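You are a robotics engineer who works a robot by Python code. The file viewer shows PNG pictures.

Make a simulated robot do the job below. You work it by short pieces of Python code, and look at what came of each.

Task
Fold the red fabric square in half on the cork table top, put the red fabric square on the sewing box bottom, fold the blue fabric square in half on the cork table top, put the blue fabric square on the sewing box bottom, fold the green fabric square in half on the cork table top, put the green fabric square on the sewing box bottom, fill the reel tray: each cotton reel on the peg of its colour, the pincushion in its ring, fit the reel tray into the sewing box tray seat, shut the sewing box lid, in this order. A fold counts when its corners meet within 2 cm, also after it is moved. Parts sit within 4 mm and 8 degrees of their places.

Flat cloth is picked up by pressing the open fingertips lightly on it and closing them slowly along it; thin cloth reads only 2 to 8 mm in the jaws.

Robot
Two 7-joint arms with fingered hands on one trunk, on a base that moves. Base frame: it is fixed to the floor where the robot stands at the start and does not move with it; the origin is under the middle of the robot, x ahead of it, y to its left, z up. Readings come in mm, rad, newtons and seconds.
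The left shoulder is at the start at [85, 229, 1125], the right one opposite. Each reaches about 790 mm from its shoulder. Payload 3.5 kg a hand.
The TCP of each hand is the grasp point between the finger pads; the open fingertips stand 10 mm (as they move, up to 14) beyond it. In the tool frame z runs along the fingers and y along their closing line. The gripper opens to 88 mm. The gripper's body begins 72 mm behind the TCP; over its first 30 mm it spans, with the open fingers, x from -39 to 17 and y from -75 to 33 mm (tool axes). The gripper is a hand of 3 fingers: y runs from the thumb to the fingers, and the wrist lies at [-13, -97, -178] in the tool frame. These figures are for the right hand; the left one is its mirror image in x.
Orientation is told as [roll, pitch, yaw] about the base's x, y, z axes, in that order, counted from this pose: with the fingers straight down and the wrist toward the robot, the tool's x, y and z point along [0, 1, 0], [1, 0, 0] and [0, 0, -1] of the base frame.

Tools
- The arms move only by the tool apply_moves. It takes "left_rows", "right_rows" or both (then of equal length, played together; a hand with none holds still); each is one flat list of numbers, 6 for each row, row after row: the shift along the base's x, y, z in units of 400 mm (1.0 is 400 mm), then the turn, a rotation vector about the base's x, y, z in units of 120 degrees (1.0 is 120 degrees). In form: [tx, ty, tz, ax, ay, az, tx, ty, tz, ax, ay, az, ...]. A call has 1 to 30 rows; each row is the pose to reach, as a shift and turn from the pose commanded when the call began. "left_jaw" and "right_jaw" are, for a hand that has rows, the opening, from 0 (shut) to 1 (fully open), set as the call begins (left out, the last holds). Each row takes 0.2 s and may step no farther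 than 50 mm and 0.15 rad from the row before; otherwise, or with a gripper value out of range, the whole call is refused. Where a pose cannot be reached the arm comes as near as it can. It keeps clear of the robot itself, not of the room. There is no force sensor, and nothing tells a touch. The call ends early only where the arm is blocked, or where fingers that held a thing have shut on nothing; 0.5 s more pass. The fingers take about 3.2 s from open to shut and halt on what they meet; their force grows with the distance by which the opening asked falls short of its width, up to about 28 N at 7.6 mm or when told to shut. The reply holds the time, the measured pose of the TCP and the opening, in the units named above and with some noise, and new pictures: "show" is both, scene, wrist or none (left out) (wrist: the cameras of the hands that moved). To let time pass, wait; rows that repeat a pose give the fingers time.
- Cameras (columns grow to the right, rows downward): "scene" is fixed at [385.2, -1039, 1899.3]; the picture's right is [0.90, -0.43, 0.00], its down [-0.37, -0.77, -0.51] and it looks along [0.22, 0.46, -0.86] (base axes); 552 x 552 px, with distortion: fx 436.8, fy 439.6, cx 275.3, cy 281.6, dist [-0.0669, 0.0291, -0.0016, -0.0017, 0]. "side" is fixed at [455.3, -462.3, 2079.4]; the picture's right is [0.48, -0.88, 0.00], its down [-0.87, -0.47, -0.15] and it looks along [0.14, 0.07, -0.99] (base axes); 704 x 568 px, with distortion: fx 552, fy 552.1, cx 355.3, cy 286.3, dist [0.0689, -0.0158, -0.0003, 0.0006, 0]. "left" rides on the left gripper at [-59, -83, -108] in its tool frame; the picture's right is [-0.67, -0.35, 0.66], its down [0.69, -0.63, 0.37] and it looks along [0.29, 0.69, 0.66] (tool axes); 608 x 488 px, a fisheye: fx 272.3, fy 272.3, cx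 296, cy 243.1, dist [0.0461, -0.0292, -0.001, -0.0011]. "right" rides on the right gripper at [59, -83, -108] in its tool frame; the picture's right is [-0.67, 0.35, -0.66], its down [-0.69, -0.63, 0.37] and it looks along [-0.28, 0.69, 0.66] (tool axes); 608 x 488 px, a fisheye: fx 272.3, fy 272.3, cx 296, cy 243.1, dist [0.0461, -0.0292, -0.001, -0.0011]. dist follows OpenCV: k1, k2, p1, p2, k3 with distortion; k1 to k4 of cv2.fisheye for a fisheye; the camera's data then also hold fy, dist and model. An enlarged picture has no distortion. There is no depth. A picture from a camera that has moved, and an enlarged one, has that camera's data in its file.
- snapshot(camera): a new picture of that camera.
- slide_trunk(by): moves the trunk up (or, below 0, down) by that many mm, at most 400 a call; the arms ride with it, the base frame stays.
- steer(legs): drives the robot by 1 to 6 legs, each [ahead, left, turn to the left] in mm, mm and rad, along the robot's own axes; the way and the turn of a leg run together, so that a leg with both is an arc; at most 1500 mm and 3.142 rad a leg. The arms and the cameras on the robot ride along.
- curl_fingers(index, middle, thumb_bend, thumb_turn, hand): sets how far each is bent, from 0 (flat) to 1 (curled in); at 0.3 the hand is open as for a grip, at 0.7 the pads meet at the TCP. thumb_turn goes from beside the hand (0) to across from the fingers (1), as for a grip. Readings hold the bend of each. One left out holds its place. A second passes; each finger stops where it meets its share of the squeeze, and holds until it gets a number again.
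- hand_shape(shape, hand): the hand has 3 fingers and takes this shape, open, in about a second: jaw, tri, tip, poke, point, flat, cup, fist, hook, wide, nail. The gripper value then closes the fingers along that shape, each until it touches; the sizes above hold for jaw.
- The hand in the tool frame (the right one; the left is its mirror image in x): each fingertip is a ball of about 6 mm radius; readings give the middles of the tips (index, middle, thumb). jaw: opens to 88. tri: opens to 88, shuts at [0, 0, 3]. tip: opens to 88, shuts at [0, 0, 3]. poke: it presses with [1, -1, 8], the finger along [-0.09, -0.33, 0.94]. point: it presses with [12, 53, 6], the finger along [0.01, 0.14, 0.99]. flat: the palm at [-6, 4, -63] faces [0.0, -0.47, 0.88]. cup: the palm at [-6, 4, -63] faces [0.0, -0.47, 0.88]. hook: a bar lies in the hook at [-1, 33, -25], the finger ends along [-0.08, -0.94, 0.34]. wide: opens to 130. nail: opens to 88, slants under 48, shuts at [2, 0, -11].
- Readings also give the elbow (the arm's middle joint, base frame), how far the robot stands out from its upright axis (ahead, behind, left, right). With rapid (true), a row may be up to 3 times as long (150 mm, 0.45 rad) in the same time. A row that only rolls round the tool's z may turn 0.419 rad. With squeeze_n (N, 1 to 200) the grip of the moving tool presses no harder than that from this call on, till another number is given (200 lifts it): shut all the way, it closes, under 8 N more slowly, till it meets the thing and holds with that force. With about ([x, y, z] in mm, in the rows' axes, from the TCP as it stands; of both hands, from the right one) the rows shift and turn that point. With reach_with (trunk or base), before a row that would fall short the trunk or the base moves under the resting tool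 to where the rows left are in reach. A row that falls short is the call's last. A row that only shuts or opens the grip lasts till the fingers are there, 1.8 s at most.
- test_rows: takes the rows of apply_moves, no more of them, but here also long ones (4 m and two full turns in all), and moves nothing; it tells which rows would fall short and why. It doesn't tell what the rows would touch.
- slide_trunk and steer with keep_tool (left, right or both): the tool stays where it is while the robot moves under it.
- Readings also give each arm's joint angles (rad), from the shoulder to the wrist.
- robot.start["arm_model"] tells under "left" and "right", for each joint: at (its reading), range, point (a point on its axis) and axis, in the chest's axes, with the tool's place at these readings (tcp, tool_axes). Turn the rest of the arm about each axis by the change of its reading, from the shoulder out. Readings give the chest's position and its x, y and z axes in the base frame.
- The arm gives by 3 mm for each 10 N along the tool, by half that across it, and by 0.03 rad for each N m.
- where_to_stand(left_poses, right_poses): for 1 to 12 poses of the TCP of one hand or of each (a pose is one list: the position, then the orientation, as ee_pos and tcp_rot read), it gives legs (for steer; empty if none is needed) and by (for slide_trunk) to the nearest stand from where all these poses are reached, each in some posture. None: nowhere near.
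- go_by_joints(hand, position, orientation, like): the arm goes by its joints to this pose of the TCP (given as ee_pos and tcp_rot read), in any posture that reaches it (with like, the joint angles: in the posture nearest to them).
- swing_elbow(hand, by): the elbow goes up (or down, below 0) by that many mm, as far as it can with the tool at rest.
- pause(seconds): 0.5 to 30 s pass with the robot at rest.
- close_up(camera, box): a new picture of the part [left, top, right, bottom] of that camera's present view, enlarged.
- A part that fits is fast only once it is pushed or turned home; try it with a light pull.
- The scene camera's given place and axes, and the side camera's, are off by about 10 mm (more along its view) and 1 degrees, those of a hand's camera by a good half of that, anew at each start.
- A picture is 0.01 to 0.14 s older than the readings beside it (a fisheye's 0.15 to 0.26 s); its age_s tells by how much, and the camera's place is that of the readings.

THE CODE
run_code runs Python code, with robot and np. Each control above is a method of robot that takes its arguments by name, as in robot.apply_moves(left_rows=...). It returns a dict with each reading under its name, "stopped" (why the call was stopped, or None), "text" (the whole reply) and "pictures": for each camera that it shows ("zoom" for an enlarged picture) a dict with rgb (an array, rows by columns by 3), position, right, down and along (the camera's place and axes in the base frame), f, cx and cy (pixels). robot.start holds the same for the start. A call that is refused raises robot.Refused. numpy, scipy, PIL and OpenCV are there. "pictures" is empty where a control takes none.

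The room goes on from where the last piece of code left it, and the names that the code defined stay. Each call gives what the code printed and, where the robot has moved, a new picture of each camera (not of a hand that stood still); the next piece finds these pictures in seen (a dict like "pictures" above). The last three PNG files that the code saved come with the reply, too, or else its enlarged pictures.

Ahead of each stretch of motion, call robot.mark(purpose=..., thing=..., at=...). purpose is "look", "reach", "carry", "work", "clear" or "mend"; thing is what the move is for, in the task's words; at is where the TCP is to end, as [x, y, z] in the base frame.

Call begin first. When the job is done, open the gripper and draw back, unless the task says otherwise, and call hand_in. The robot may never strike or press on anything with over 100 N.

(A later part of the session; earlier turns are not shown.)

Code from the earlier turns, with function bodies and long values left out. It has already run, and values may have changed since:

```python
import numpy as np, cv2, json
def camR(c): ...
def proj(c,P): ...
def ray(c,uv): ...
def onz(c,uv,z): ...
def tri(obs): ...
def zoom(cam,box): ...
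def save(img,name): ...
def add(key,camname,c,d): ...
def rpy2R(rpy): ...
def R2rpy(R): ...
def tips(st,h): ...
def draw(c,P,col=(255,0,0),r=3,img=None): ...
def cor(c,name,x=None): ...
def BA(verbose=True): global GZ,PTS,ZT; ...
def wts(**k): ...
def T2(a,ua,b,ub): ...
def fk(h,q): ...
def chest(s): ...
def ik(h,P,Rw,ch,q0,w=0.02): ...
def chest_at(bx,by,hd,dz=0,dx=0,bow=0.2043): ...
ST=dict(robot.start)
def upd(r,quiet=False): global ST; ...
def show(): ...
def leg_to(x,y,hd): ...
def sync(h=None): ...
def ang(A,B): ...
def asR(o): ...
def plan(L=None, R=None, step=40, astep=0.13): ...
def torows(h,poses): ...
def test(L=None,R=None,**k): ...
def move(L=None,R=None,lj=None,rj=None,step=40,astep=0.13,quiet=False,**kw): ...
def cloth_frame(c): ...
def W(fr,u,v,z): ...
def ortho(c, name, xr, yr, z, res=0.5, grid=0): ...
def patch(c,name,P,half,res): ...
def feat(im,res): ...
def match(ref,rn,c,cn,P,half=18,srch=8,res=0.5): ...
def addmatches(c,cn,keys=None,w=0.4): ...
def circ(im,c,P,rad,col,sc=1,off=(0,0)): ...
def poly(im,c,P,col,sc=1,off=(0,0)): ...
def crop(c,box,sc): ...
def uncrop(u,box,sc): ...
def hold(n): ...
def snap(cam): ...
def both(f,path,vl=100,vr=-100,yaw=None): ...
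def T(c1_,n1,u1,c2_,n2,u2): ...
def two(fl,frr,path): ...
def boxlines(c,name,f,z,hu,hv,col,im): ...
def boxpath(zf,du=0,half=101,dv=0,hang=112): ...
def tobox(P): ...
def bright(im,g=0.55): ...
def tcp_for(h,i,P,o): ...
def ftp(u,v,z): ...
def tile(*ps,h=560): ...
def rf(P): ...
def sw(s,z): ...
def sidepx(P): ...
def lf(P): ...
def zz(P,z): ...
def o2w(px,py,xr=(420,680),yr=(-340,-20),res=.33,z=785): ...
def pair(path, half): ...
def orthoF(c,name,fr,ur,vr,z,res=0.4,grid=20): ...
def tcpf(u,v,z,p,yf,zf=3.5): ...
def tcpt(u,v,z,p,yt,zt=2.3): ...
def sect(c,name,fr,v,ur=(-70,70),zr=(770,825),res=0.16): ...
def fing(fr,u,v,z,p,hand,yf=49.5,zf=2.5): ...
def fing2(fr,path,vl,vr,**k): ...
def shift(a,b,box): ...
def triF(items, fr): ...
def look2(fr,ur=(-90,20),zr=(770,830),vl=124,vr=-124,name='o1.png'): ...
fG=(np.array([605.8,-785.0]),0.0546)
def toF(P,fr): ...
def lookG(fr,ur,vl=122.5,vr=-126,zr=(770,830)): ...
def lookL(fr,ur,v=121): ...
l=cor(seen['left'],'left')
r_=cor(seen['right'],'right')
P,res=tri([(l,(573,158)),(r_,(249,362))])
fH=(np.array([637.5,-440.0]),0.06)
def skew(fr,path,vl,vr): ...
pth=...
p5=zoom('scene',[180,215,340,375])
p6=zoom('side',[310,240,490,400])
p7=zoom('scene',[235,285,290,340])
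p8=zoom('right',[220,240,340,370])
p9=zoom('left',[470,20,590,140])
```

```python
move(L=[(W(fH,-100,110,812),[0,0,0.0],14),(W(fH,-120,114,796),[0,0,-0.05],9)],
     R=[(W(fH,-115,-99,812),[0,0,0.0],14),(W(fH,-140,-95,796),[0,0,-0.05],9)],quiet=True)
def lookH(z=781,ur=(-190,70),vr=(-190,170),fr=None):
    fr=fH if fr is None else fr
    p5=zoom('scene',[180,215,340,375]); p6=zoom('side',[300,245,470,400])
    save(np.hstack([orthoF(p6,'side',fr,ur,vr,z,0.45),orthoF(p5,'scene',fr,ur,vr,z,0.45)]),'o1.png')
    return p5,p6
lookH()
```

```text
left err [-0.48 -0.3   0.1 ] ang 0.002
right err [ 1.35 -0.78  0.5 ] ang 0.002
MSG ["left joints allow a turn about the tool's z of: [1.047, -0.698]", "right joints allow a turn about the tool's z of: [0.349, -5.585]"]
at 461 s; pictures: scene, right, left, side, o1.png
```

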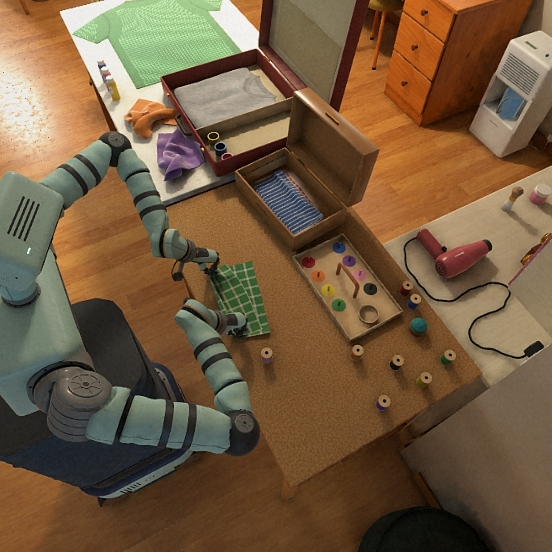

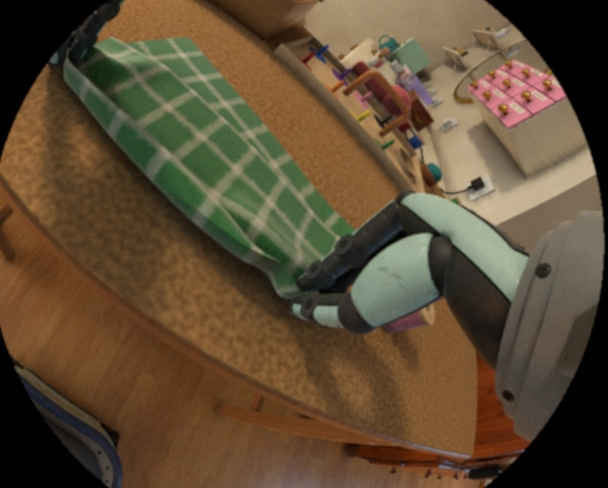

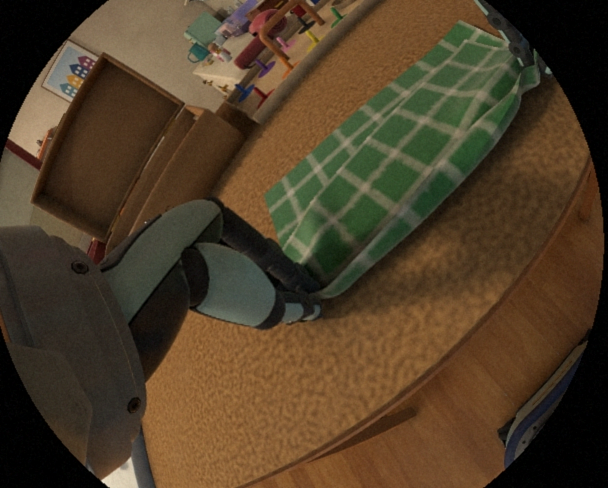

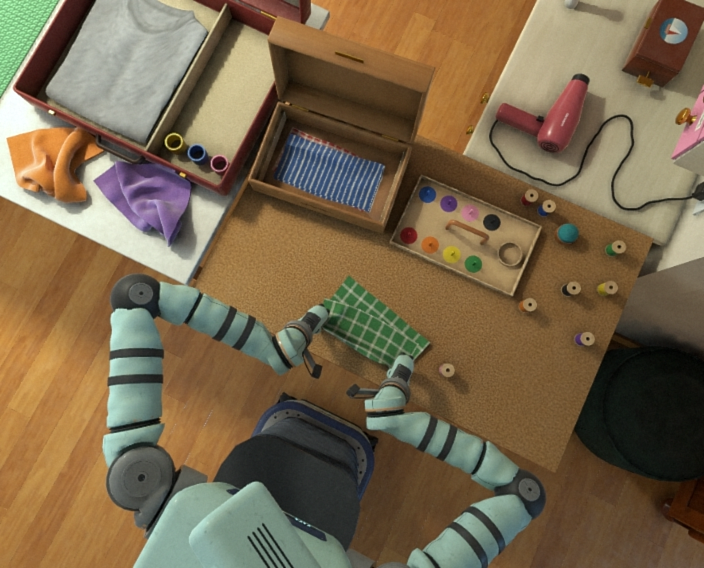

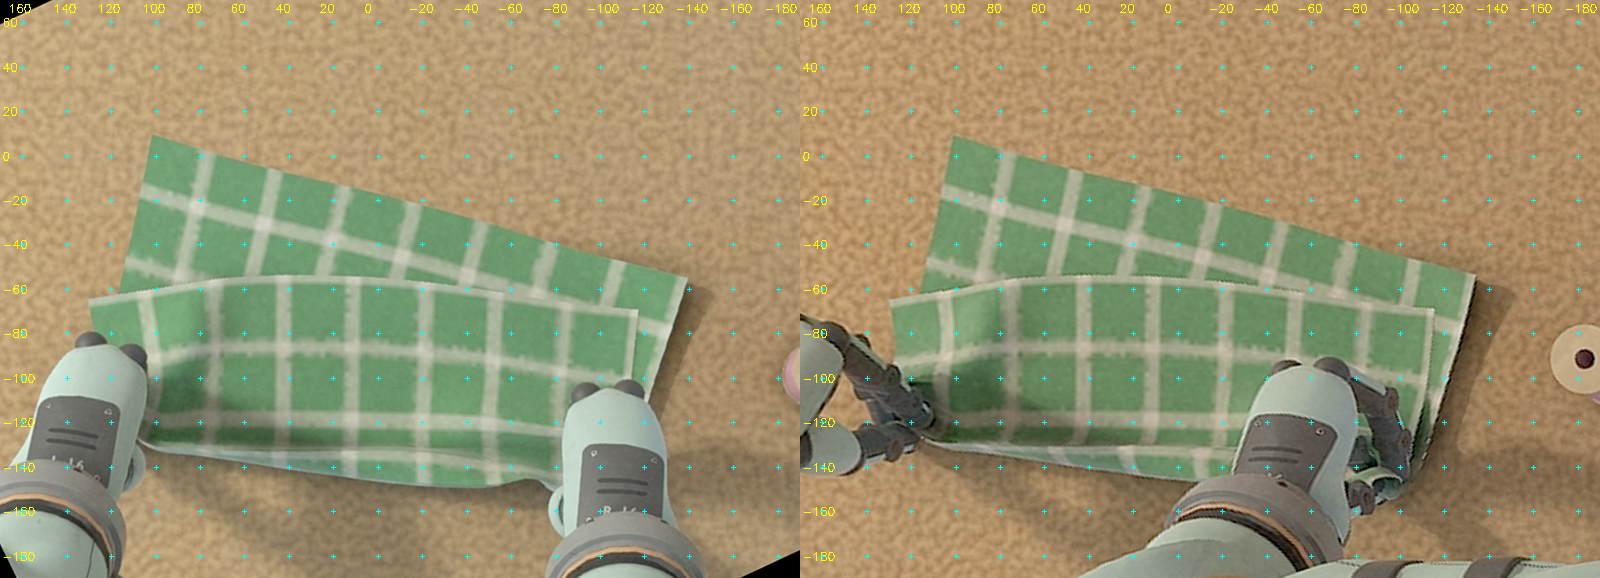

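```python
move(L=[(W(fH,-120,114,797),[0,0,-0.05],0.25)],R=[(W(fH,-140,-95,797),[0,0,-0.05],0.25)],lj=.3,rj=.3,quiet=True)
move(L=[(W(fH,-118,113,830),[0,0.05,-0.05],11)],R=[(W(fH,-136,-95,830),[0,0.05,-0.05],11)],quiet=True)
p5,p6=lookH()
p7=zoom('right',[130,150,400,400]); p8=zoom('left',[210,150,480,400])
save(tile(p8,p7),'o2.png')
```

```text
left err [-0.48 -0.6  -0.1 ] ang 0.002
right err [ 1.45 -0.48 -0.6 ] ang 0.002
MSG ["left joints allow a turn about the tool's z of: [1.047, -0.698]", "right joints allow a turn about the tool's z of: [0.349, -5.585]"]
left err [ 0.16  0.68 -0.4 ] ang 0.006
right err [ 1.06 -0.22 -0.4 ] ang 0.005
MSG ["left joints allow a turn about the tool's z of: [0.873, -0.698]", "right joints allow a turn about the tool's z of: [0.349, -5.76]"]
at 465 s; pictures: scene, right, left, side, o1.png, o2.png
```

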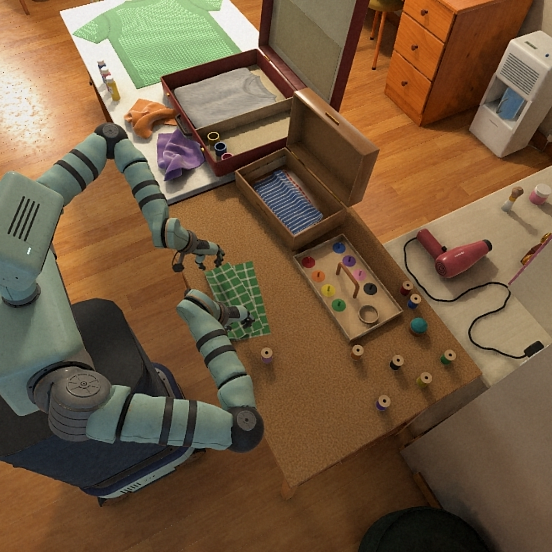

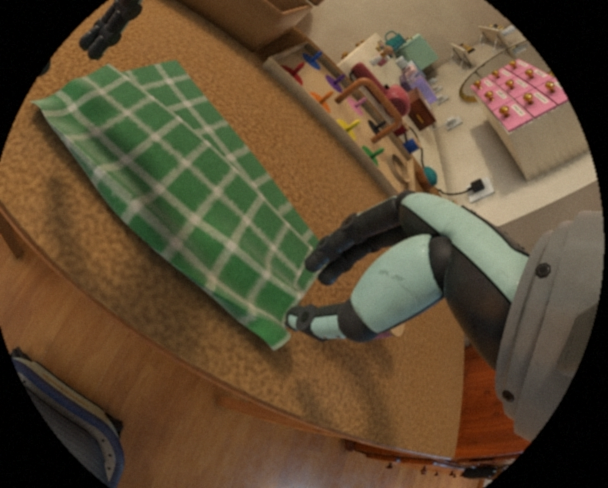

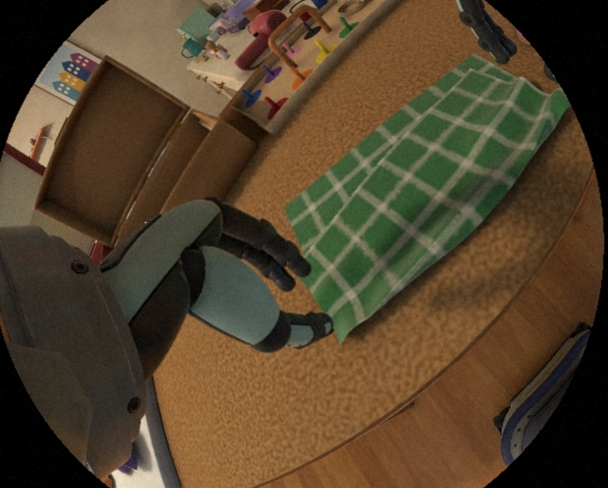

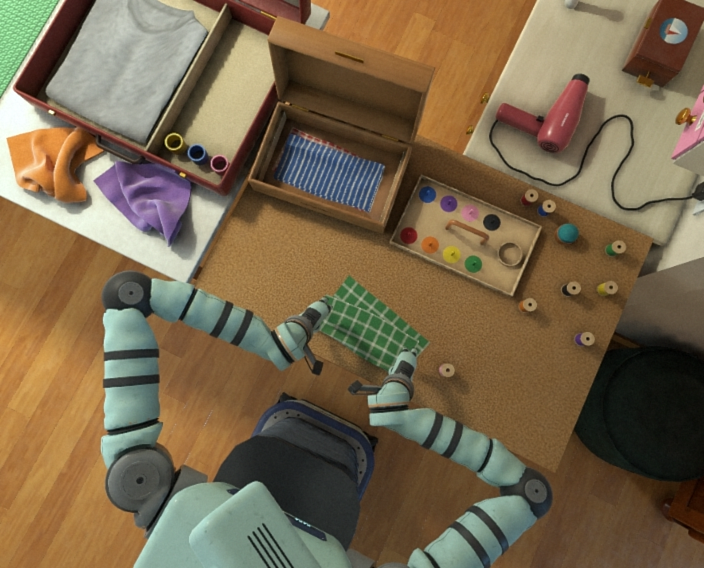

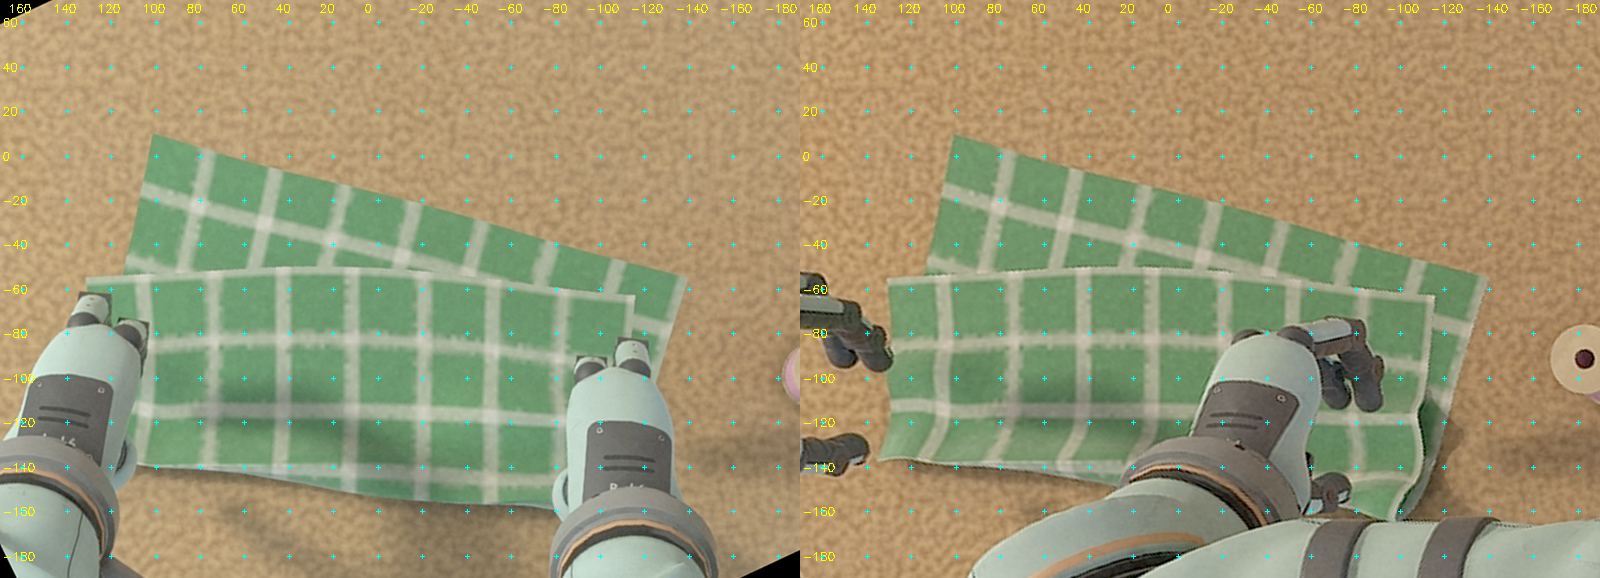

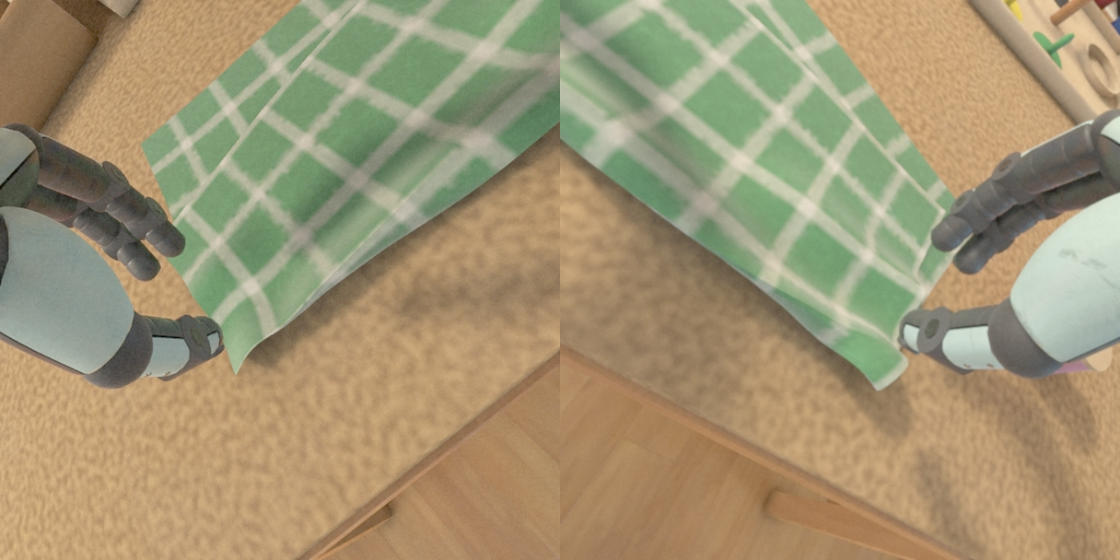

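```python
def fpose(fr,u,v,z,p,yaw,hand,yf=19.5,zf=3.0):
    o_=[0,p,yaw]; return (W(fr,u,v,z)-rpy2R(o_)@np.array([2 if hand=='left' else -2,yf,zf]),o_)
cL0=np.array([-69.7,109.5]); cR0=np.array([-76.3,-93.0]); cL1=np.array([-9.6,83.8]); cR1=np.array([-61.9,-113.6])
def dragpt(k,z,s,p=.3):
    a=cL0+(cL1-cL0)*k; b=cR0+(cR1-cR0)*k; yw=0.0+(-0.19)*k
    return (*fpose(fH,a[0],a[1],z,p,yw,'left'),s),(*fpose(fH,b[0],b[1],z,p,yw,'right'),s)
def dragpath(lst):
    q=[dragpt(*x) for x in lst]; return dict(L=[a for a,b in q],R=[b for a,b in q])
robot.mark(purpose="work", thing="green fabric square", at=[float(x) for x in W(fH,-35,0,790)])
pth=dragpath([(0,806,18),(0,792,7),(0,786.8,2.6)])
test(**pth)
move(**pth,quiet=True)
print([toF(t,fH) for t in tips(ST,'left')],[toF(t,fH) for t in tips(ST,'right')])
move(**dragpath([(0.7,786.8,5)]),quiet=True)
print([toF(t,fH) for t in tips(ST,'left')],[toF(t,fH) for t in tips(ST,'right')])
p5,p6=lookH()
def lookHH(fr=fH,ur=(-170,50),z=781.5):
    a=snap('left'); b=snap('right')
    save(np.hstack([orthoF(a,'left',fr,ur,(-170,160),z,0.45),orthoF(b,'right',fr,ur,(-170,160),z,0.45)]),'o2.png')
lookHH()
```

```text
7 rows: every row is in reach
left fingertips at the last pose, as now bent (base frame): [[561.0, -342.0, 786.0], [561.0, -327.0, 787.0], [524.0, -337.0, 798.0]]
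right fingertips at the last pose, as now bent (base frame): [[567.0, -531.0, 786.0], [568.0, -545.0, 786.0], [530.0, -536.0, 799.0]]
left err [0.78 0.08 0.57] ang 0.003
right err [ 1.13 -0.59  0.57] ang 0.005
MSG ["left joints allow a turn about the tool's z of: [2.443, -1.571]", "right joints allow a turn about the tool's z of: [1.571, -2.618]"]
[array([-69.7, 102.9, 787.3]), array([-69.2, 117.6, 788.3]), array([-106.7,  109.7,  799.1])] [array([-75.7, -87. , 786.9]), array([ -76.5, -100.9,  787.5]), array([-113.2,  -89.6,  800.2])]
left err [0.42 0.04 0.37] ang 0.003
right err [ 0.48 -0.34  0.57] ang 0.003
MSG ["left joints allow a turn about the tool's z of: [1.92, -1.745]", "right joints allow a turn about the tool's z of: [1.396, -2.618]"]
[array([-28.9,  85.1, 787.1]), array([-26.4,  99.6, 788. ]), array([-64.6,  96.7, 799. ])] [array([ -65.4, -101.1,  786.9]), array([ -68.1, -114.9,  787.5]), array([-102.9,  -98.7,  800.3])]
at 469 s; pictures: scene, right, left, side, o1.png, o2.png
```

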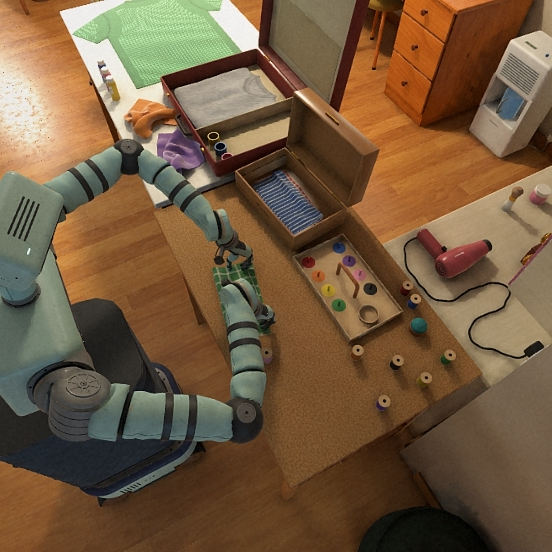

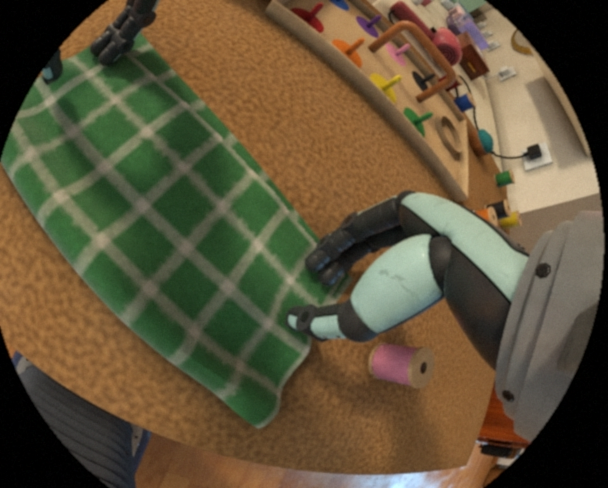

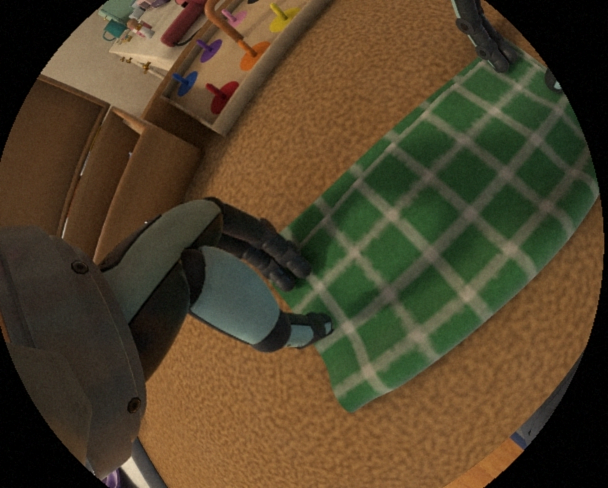

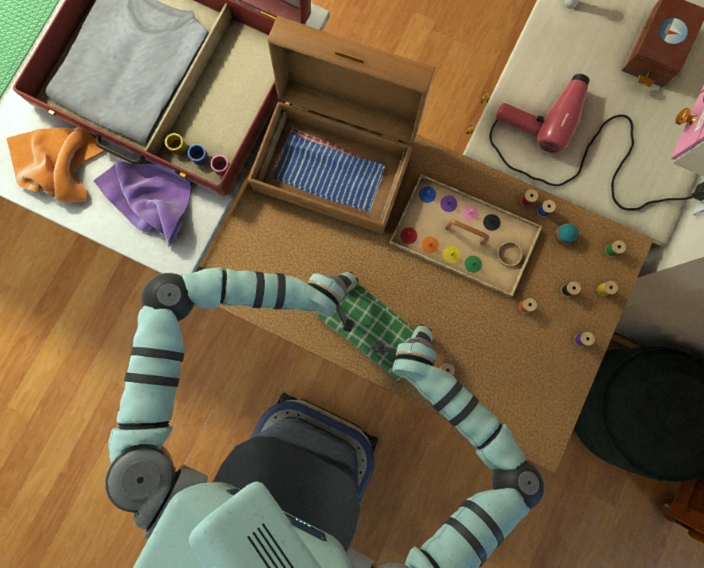

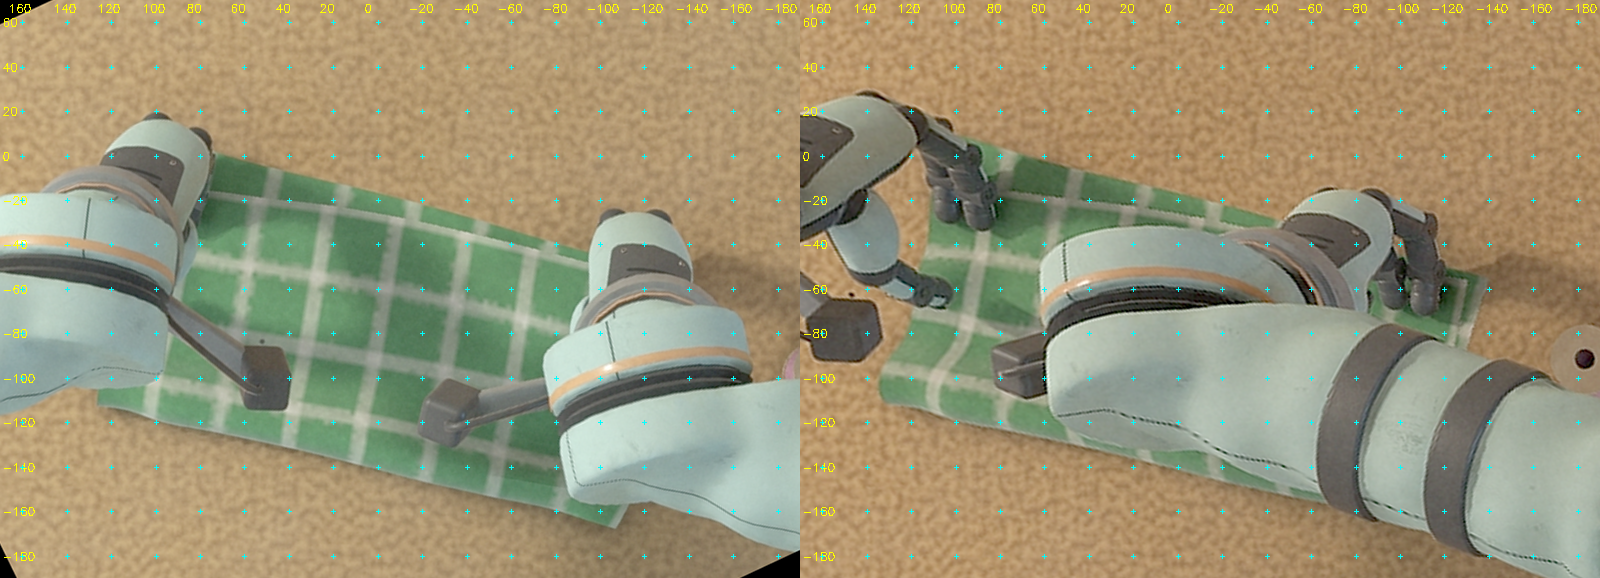

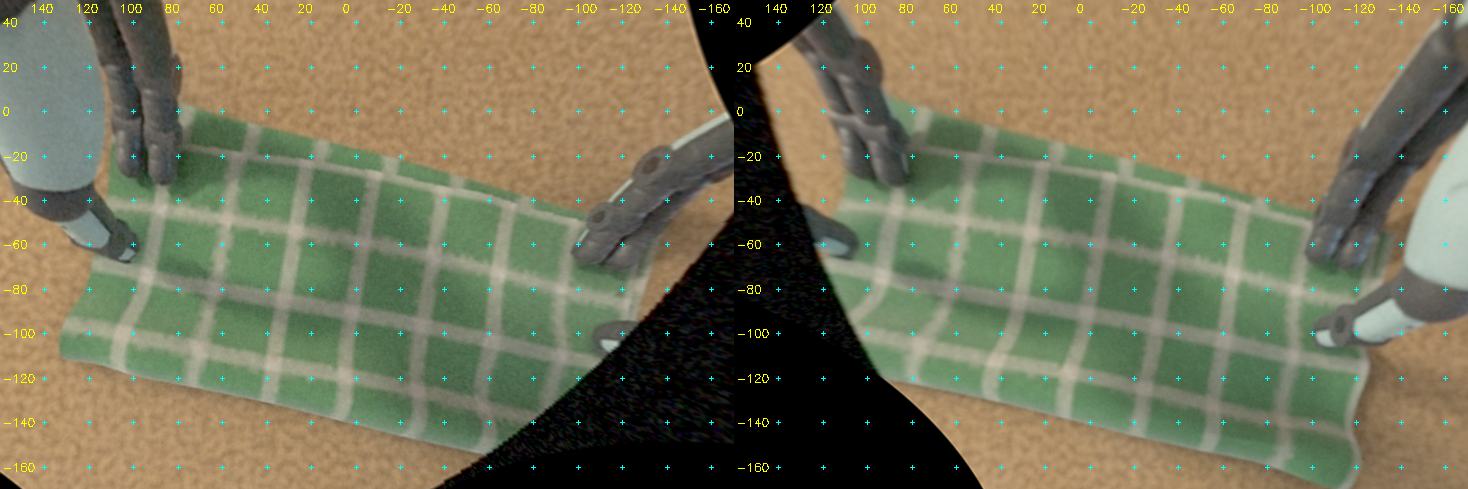

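```python
move(**dragpath([(1.0,786.8,4)]),quiet=True)
robot.mark(purpose="clear", thing="green fabric square", at=[float(x) for x in W(fH,-50,0,820)])
fJ=(W(fH,-22.2,-18.5,0)[:2],fH[1]-np.radians(14.8))   # origin: middle of the open edge
print(fJ)
up=dragpath([(1.0,806,10)])
p2=both(fJ,[(-85,830,.15,18)],104,-104)
move(L=up['L']+p2['L'],R=up['R']+p2['R'],lj=.38,rj=.38,quiet=True)
p5,p6=lookH(fr=fJ,ur=(-170,50),vr=(-170,170))
lookHH(fr=fJ,ur=(-170,50))
```

```text
left err [ 0.01 -0.36  0.37] ang 0.005
right err [ 0.52 -0.11  0.87] ang 0.007
MSG ["left joints allow a turn about the tool's z of: [1.571, -1.745]", "right joints allow a turn about the tool's z of: [1.396, -2.793]"]
(array([ 616.45, -459.8 ]), np.float64(-0.1983087292951608))
left err [-0.5  -0.21 -0.3 ] ang 0.004
right err [ 0.77 -0.39 -0.4 ] ang 0.005
MSG ["left joints allow a turn about the tool's z of: [2.443, -1.745]", "right joints allow a turn about the tool's z of: [0.349, -2.967]"]
at 473 s; pictures: scene, right, left, side, o1.png, o2.png
```

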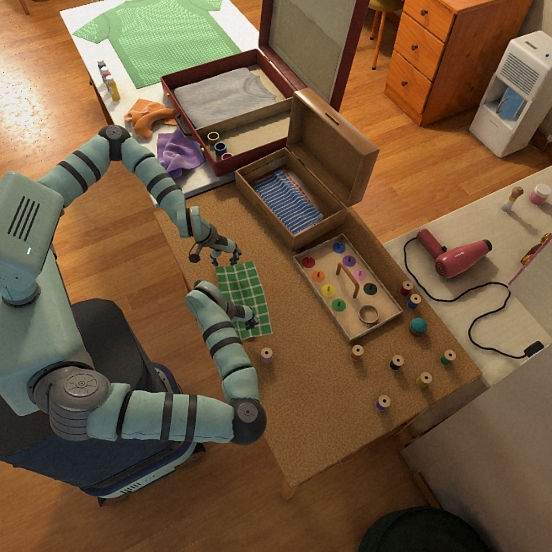

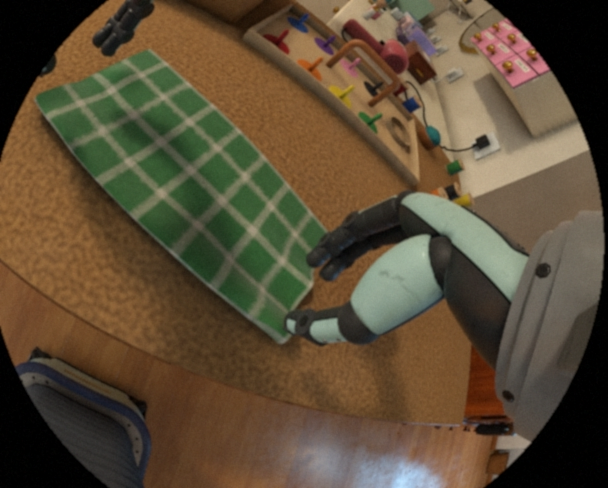

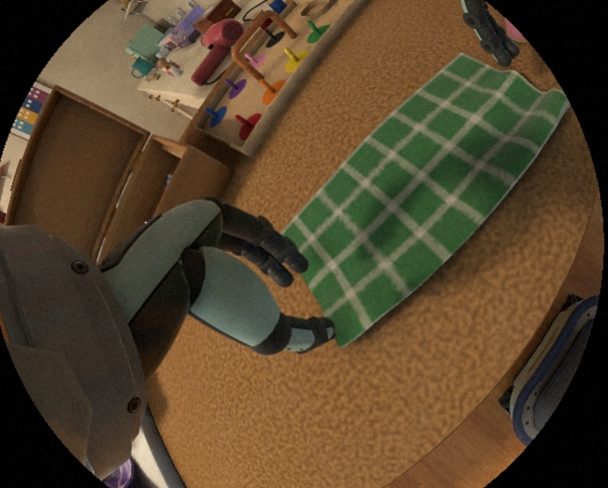

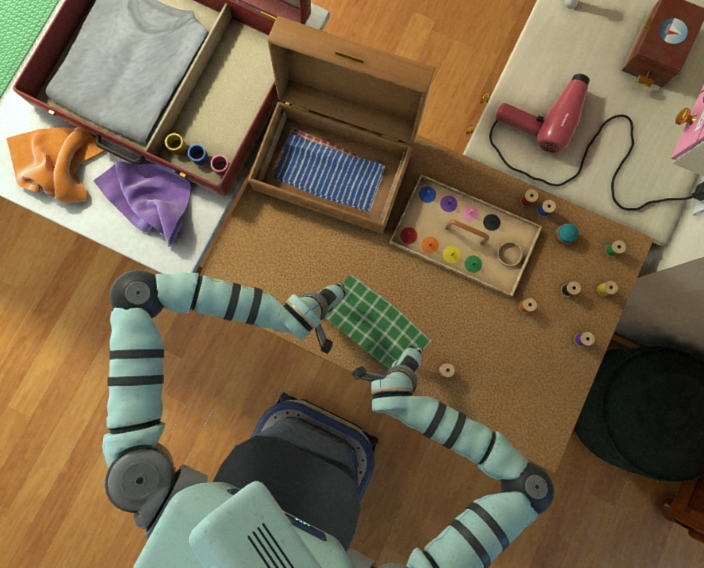

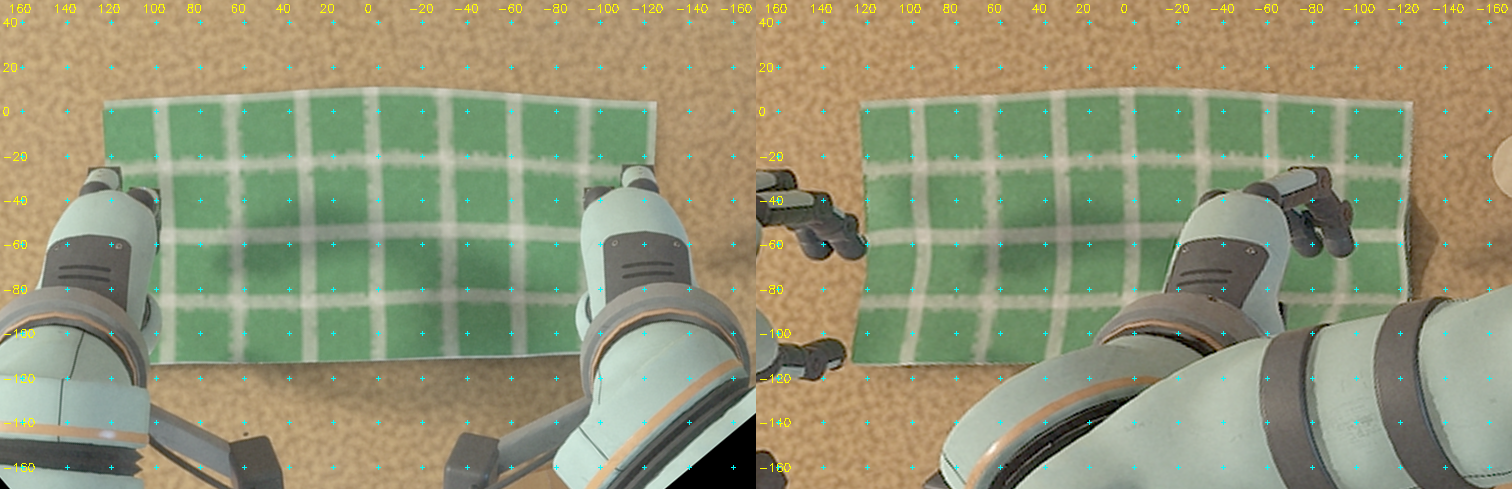

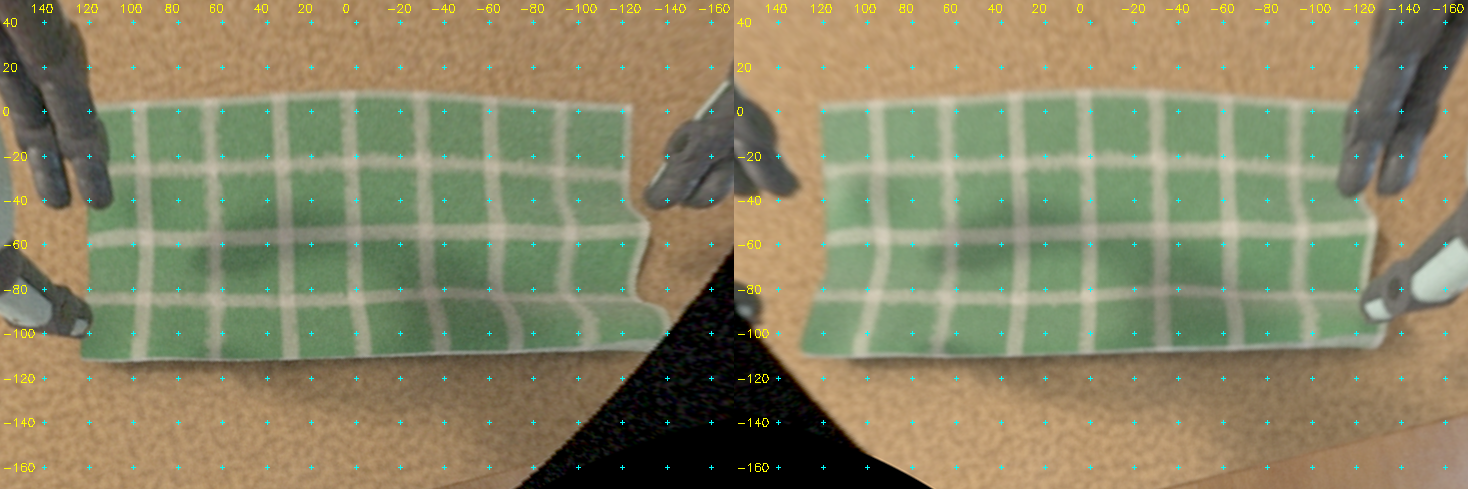

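```python
a1=zoom('left',[300,290,390,380]); a2=zoom('right',[10,50,100,140]); b1=zoom('right',[240,270,340,370]); b2=zoom('left',[500,50,590,140])
save(np.vstack([np.hstack([sect(a2,'right',fJ,122,ur=(-130,-40),zr=(770,815),res=0.16),sect(b2,'left',fJ,-124,ur=(-130,-40),zr=(770,815),res=0.16)]),
 np.hstack([sect(a1,'left',fJ,122,ur=(-130,-40),zr=(770,815),res=0.16),sect(b1,'right',fJ,-124,ur=(-130,-40),zr=(770,815),res=0.16)])]),'o1.png')
l=cor(seen['left'],'left'); r_=cor(seen['right'],'right')
P,res=tri([(l,(342,346)),(r_,(36,98))]); print('L',toF(P,fJ),res)
save(tile(a1,a2,b1,b2,h=400),'o2.png')
```

```text
L [-112.9  116.8  792.5] [0.98 0.98]
at 473 s; pictures: o1.png, o2.png
```

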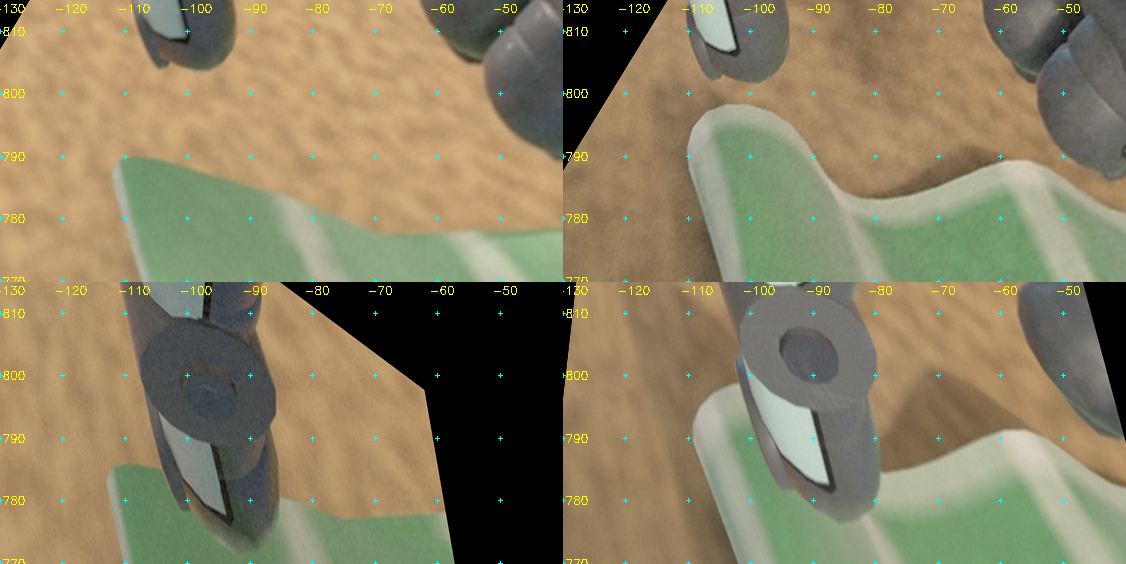

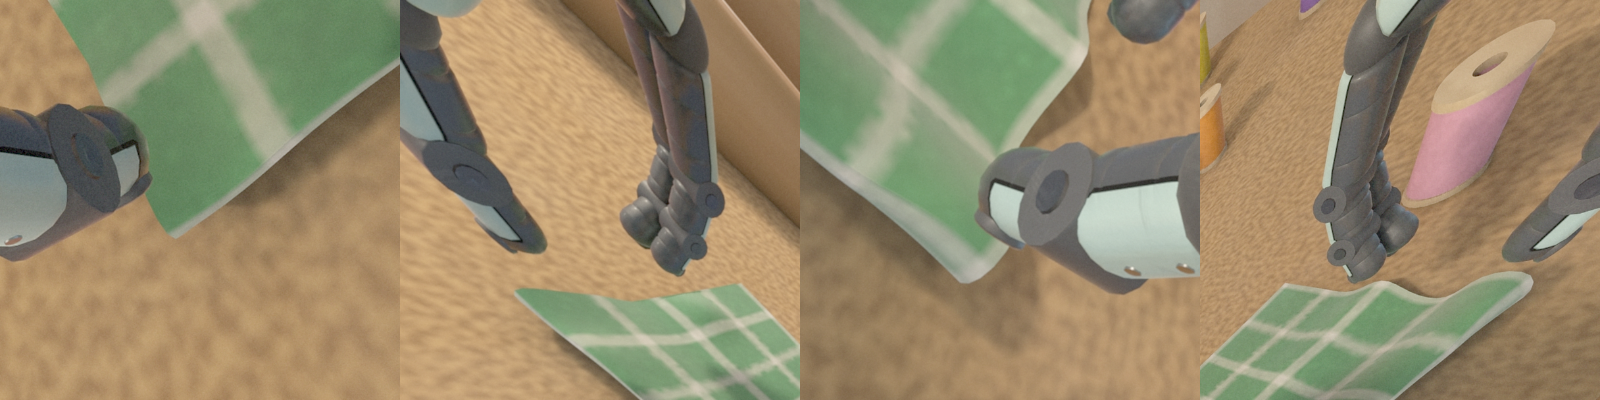

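```python
robot.mark(purpose="reach", thing="green fabric square", at=[float(x) for x in W(fJ,-104,0,790)])
th=fJ[1]
pth=dict(L=[(W(fJ,-112,101,814),[0,0.02,th],14),(W(fJ,-112,101,797),[0,0,th],9),(W(fJ,-112,101,790.0),[0,0,th],3.5),(W(fJ,-106,101,789.8),[0,0,th],2.5)],
         R=[(W(fJ,-103,-105,814),[0,0.02,th],14),(W(fJ,-103,-105,797),[0,0,th],9),(W(fJ,-103,-105,791.0),[0,0,th],3.5),(W(fJ,-103,-105,790.2),[0,0,th],2.5)])
r=test(**pth)
if 'every row' in r['text']:
    move(**pth,quiet=True)
    look2(fJ,ur=(-140,-50),vl=118,vr=-124,name='o3.png')
    print([toF(t,fJ) for t in tips(ST,'left')],[toF(t,fJ) for t in tips(ST,'right')])
```

```text
10 rows: every row is in reach
left fingertips at the last pose, as now bent (base frame): [[554.0, -350.0, 786.0], [557.0, -335.0, 786.0], [510.0, -336.0, 786.0]]
right fingertips at the last pose, as now bent (base frame): [[519.0, -543.0, 786.0], [516.0, -556.0, 787.0], [473.0, -538.0, 788.0]]
left err [-0.52 -0.51  0.6 ] ang 0.004
right err [ 1.12 -0.25  0.3 ] ang 0.003
MSG ["left joints allow a turn about the tool's z of: [0.698, -0.873]", "right joints allow a turn about the tool's z of: [0.175, -1.396]"]
[array([-84.3,  95. , 787.4]), array([-83.7, 110.1, 787.1]), array([-130.1,  100.4,  787.9])] [array([ -80.3, -100. ,  787. ]), array([ -79.3, -114.2,  787.9]), array([-124. , -105. ,  788.2])]
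at 476 s; pictures: scene, right, left, side, o3.png, o2.png
```

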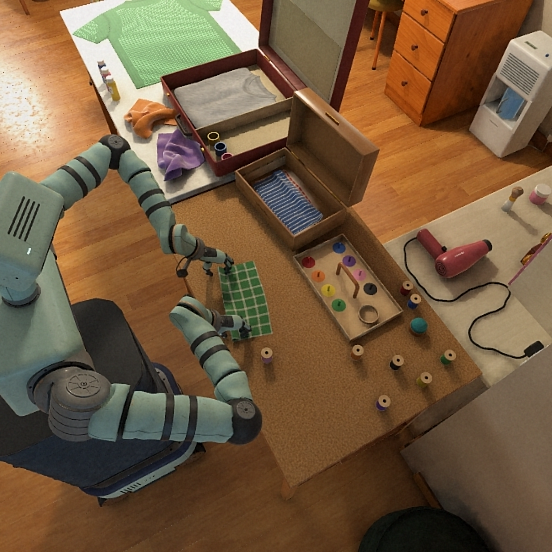

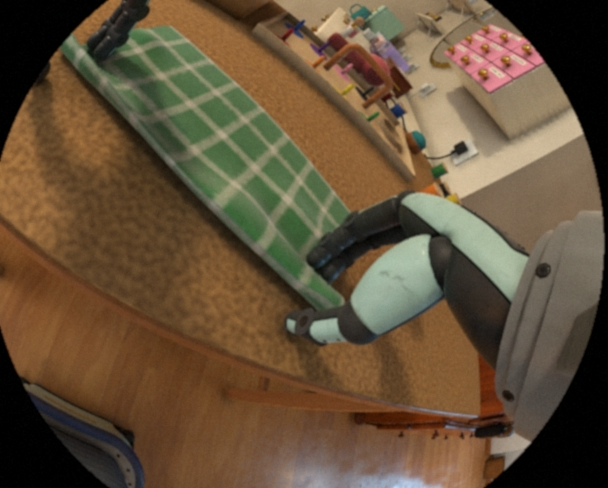

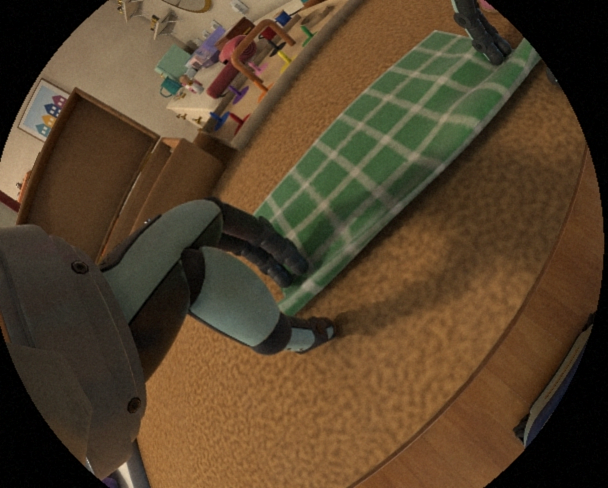

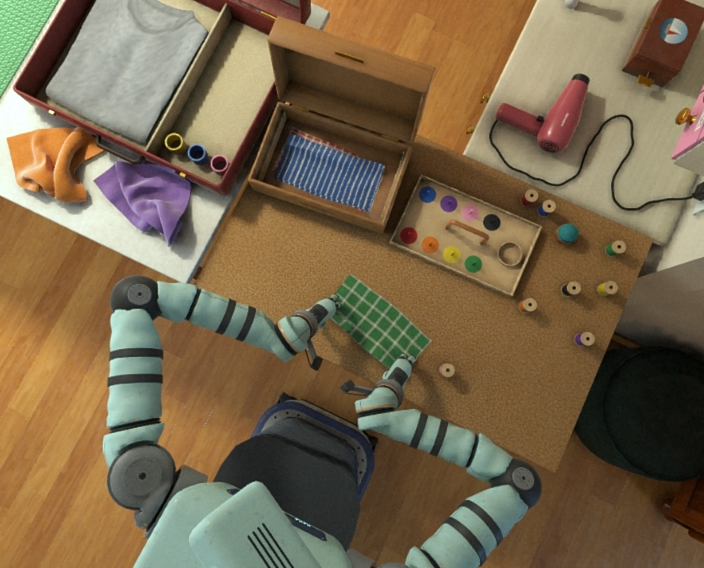

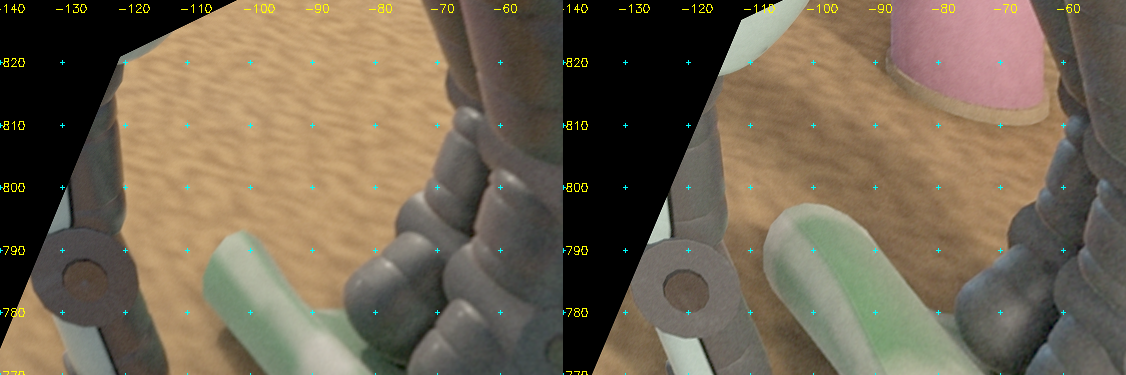

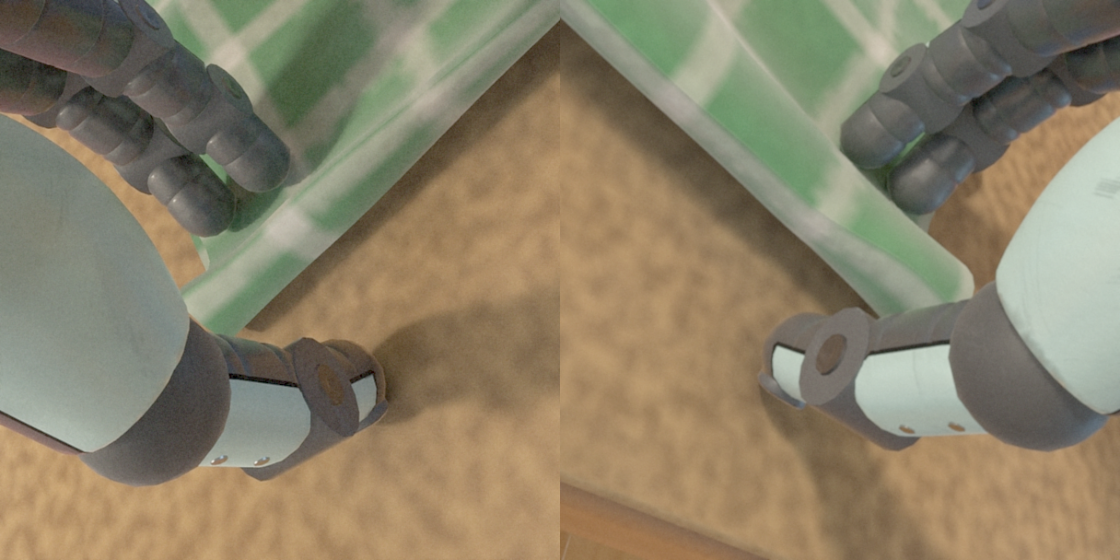

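```python
move(L=[(W(fJ,-96,101,790.8),[0,0,th],1.3)],R=[(W(fJ,-93.5,-105,790.8),[0,0,th],1.3)],lj=0,rj=0,squeeze_n=7,quiet=True)
show()
look2(fJ,ur=(-140,-50),vl=118,vr=-124,name='o3.png')
p1=zoom('right',[30,0,140,110]); p2=zoom('left',[470,0,580,110]); save(tile(p1,p2),'o3.png')
```

```text
left err [-1.53 -0.74  0.7 ] ang 0.004
right err [ 0.6  -0.48  1.  ] ang 0.003
MSG ["left joints allow a turn about the tool's z of: [0.698, -0.873]", "right joints allow a turn about the tool's z of: [0.175, -1.396]"]
left [540.7, -342.6, 791.5] [-0.002, 0.002, -0.201] open 0.0 q [ 1.49  0.94 -1.61  2.03  0.96 -1.24  1.86] el [374.0, -56.0, 1082.0] tips [[-5.5, 2.0, 4.1], [9.0, 0.1, 3.2], [0.4, -7.7, 3.5]]
right [504.7, -544.8, 791.8] [0.0, 0.003, -0.197] open 0.0 q [ 1.24  0.81 -1.34  2.16  1.24 -2.07  2.56] el [407.0, -824.0, 1007.0] tips [[4.6, 4.0, 4.5], [-9.5, 1.6, 3.9], [-1.7, -11.6, 4.2]]
t 477.8 base [48.4, -462.1, 0.053] chest [79.5, -464.0, 1100.8] [ 0.98  0.06 -0.2 ] [-181.0, 273.0]
at 478 s; pictures: scene, right, left, side, o2.png, o3.png
```

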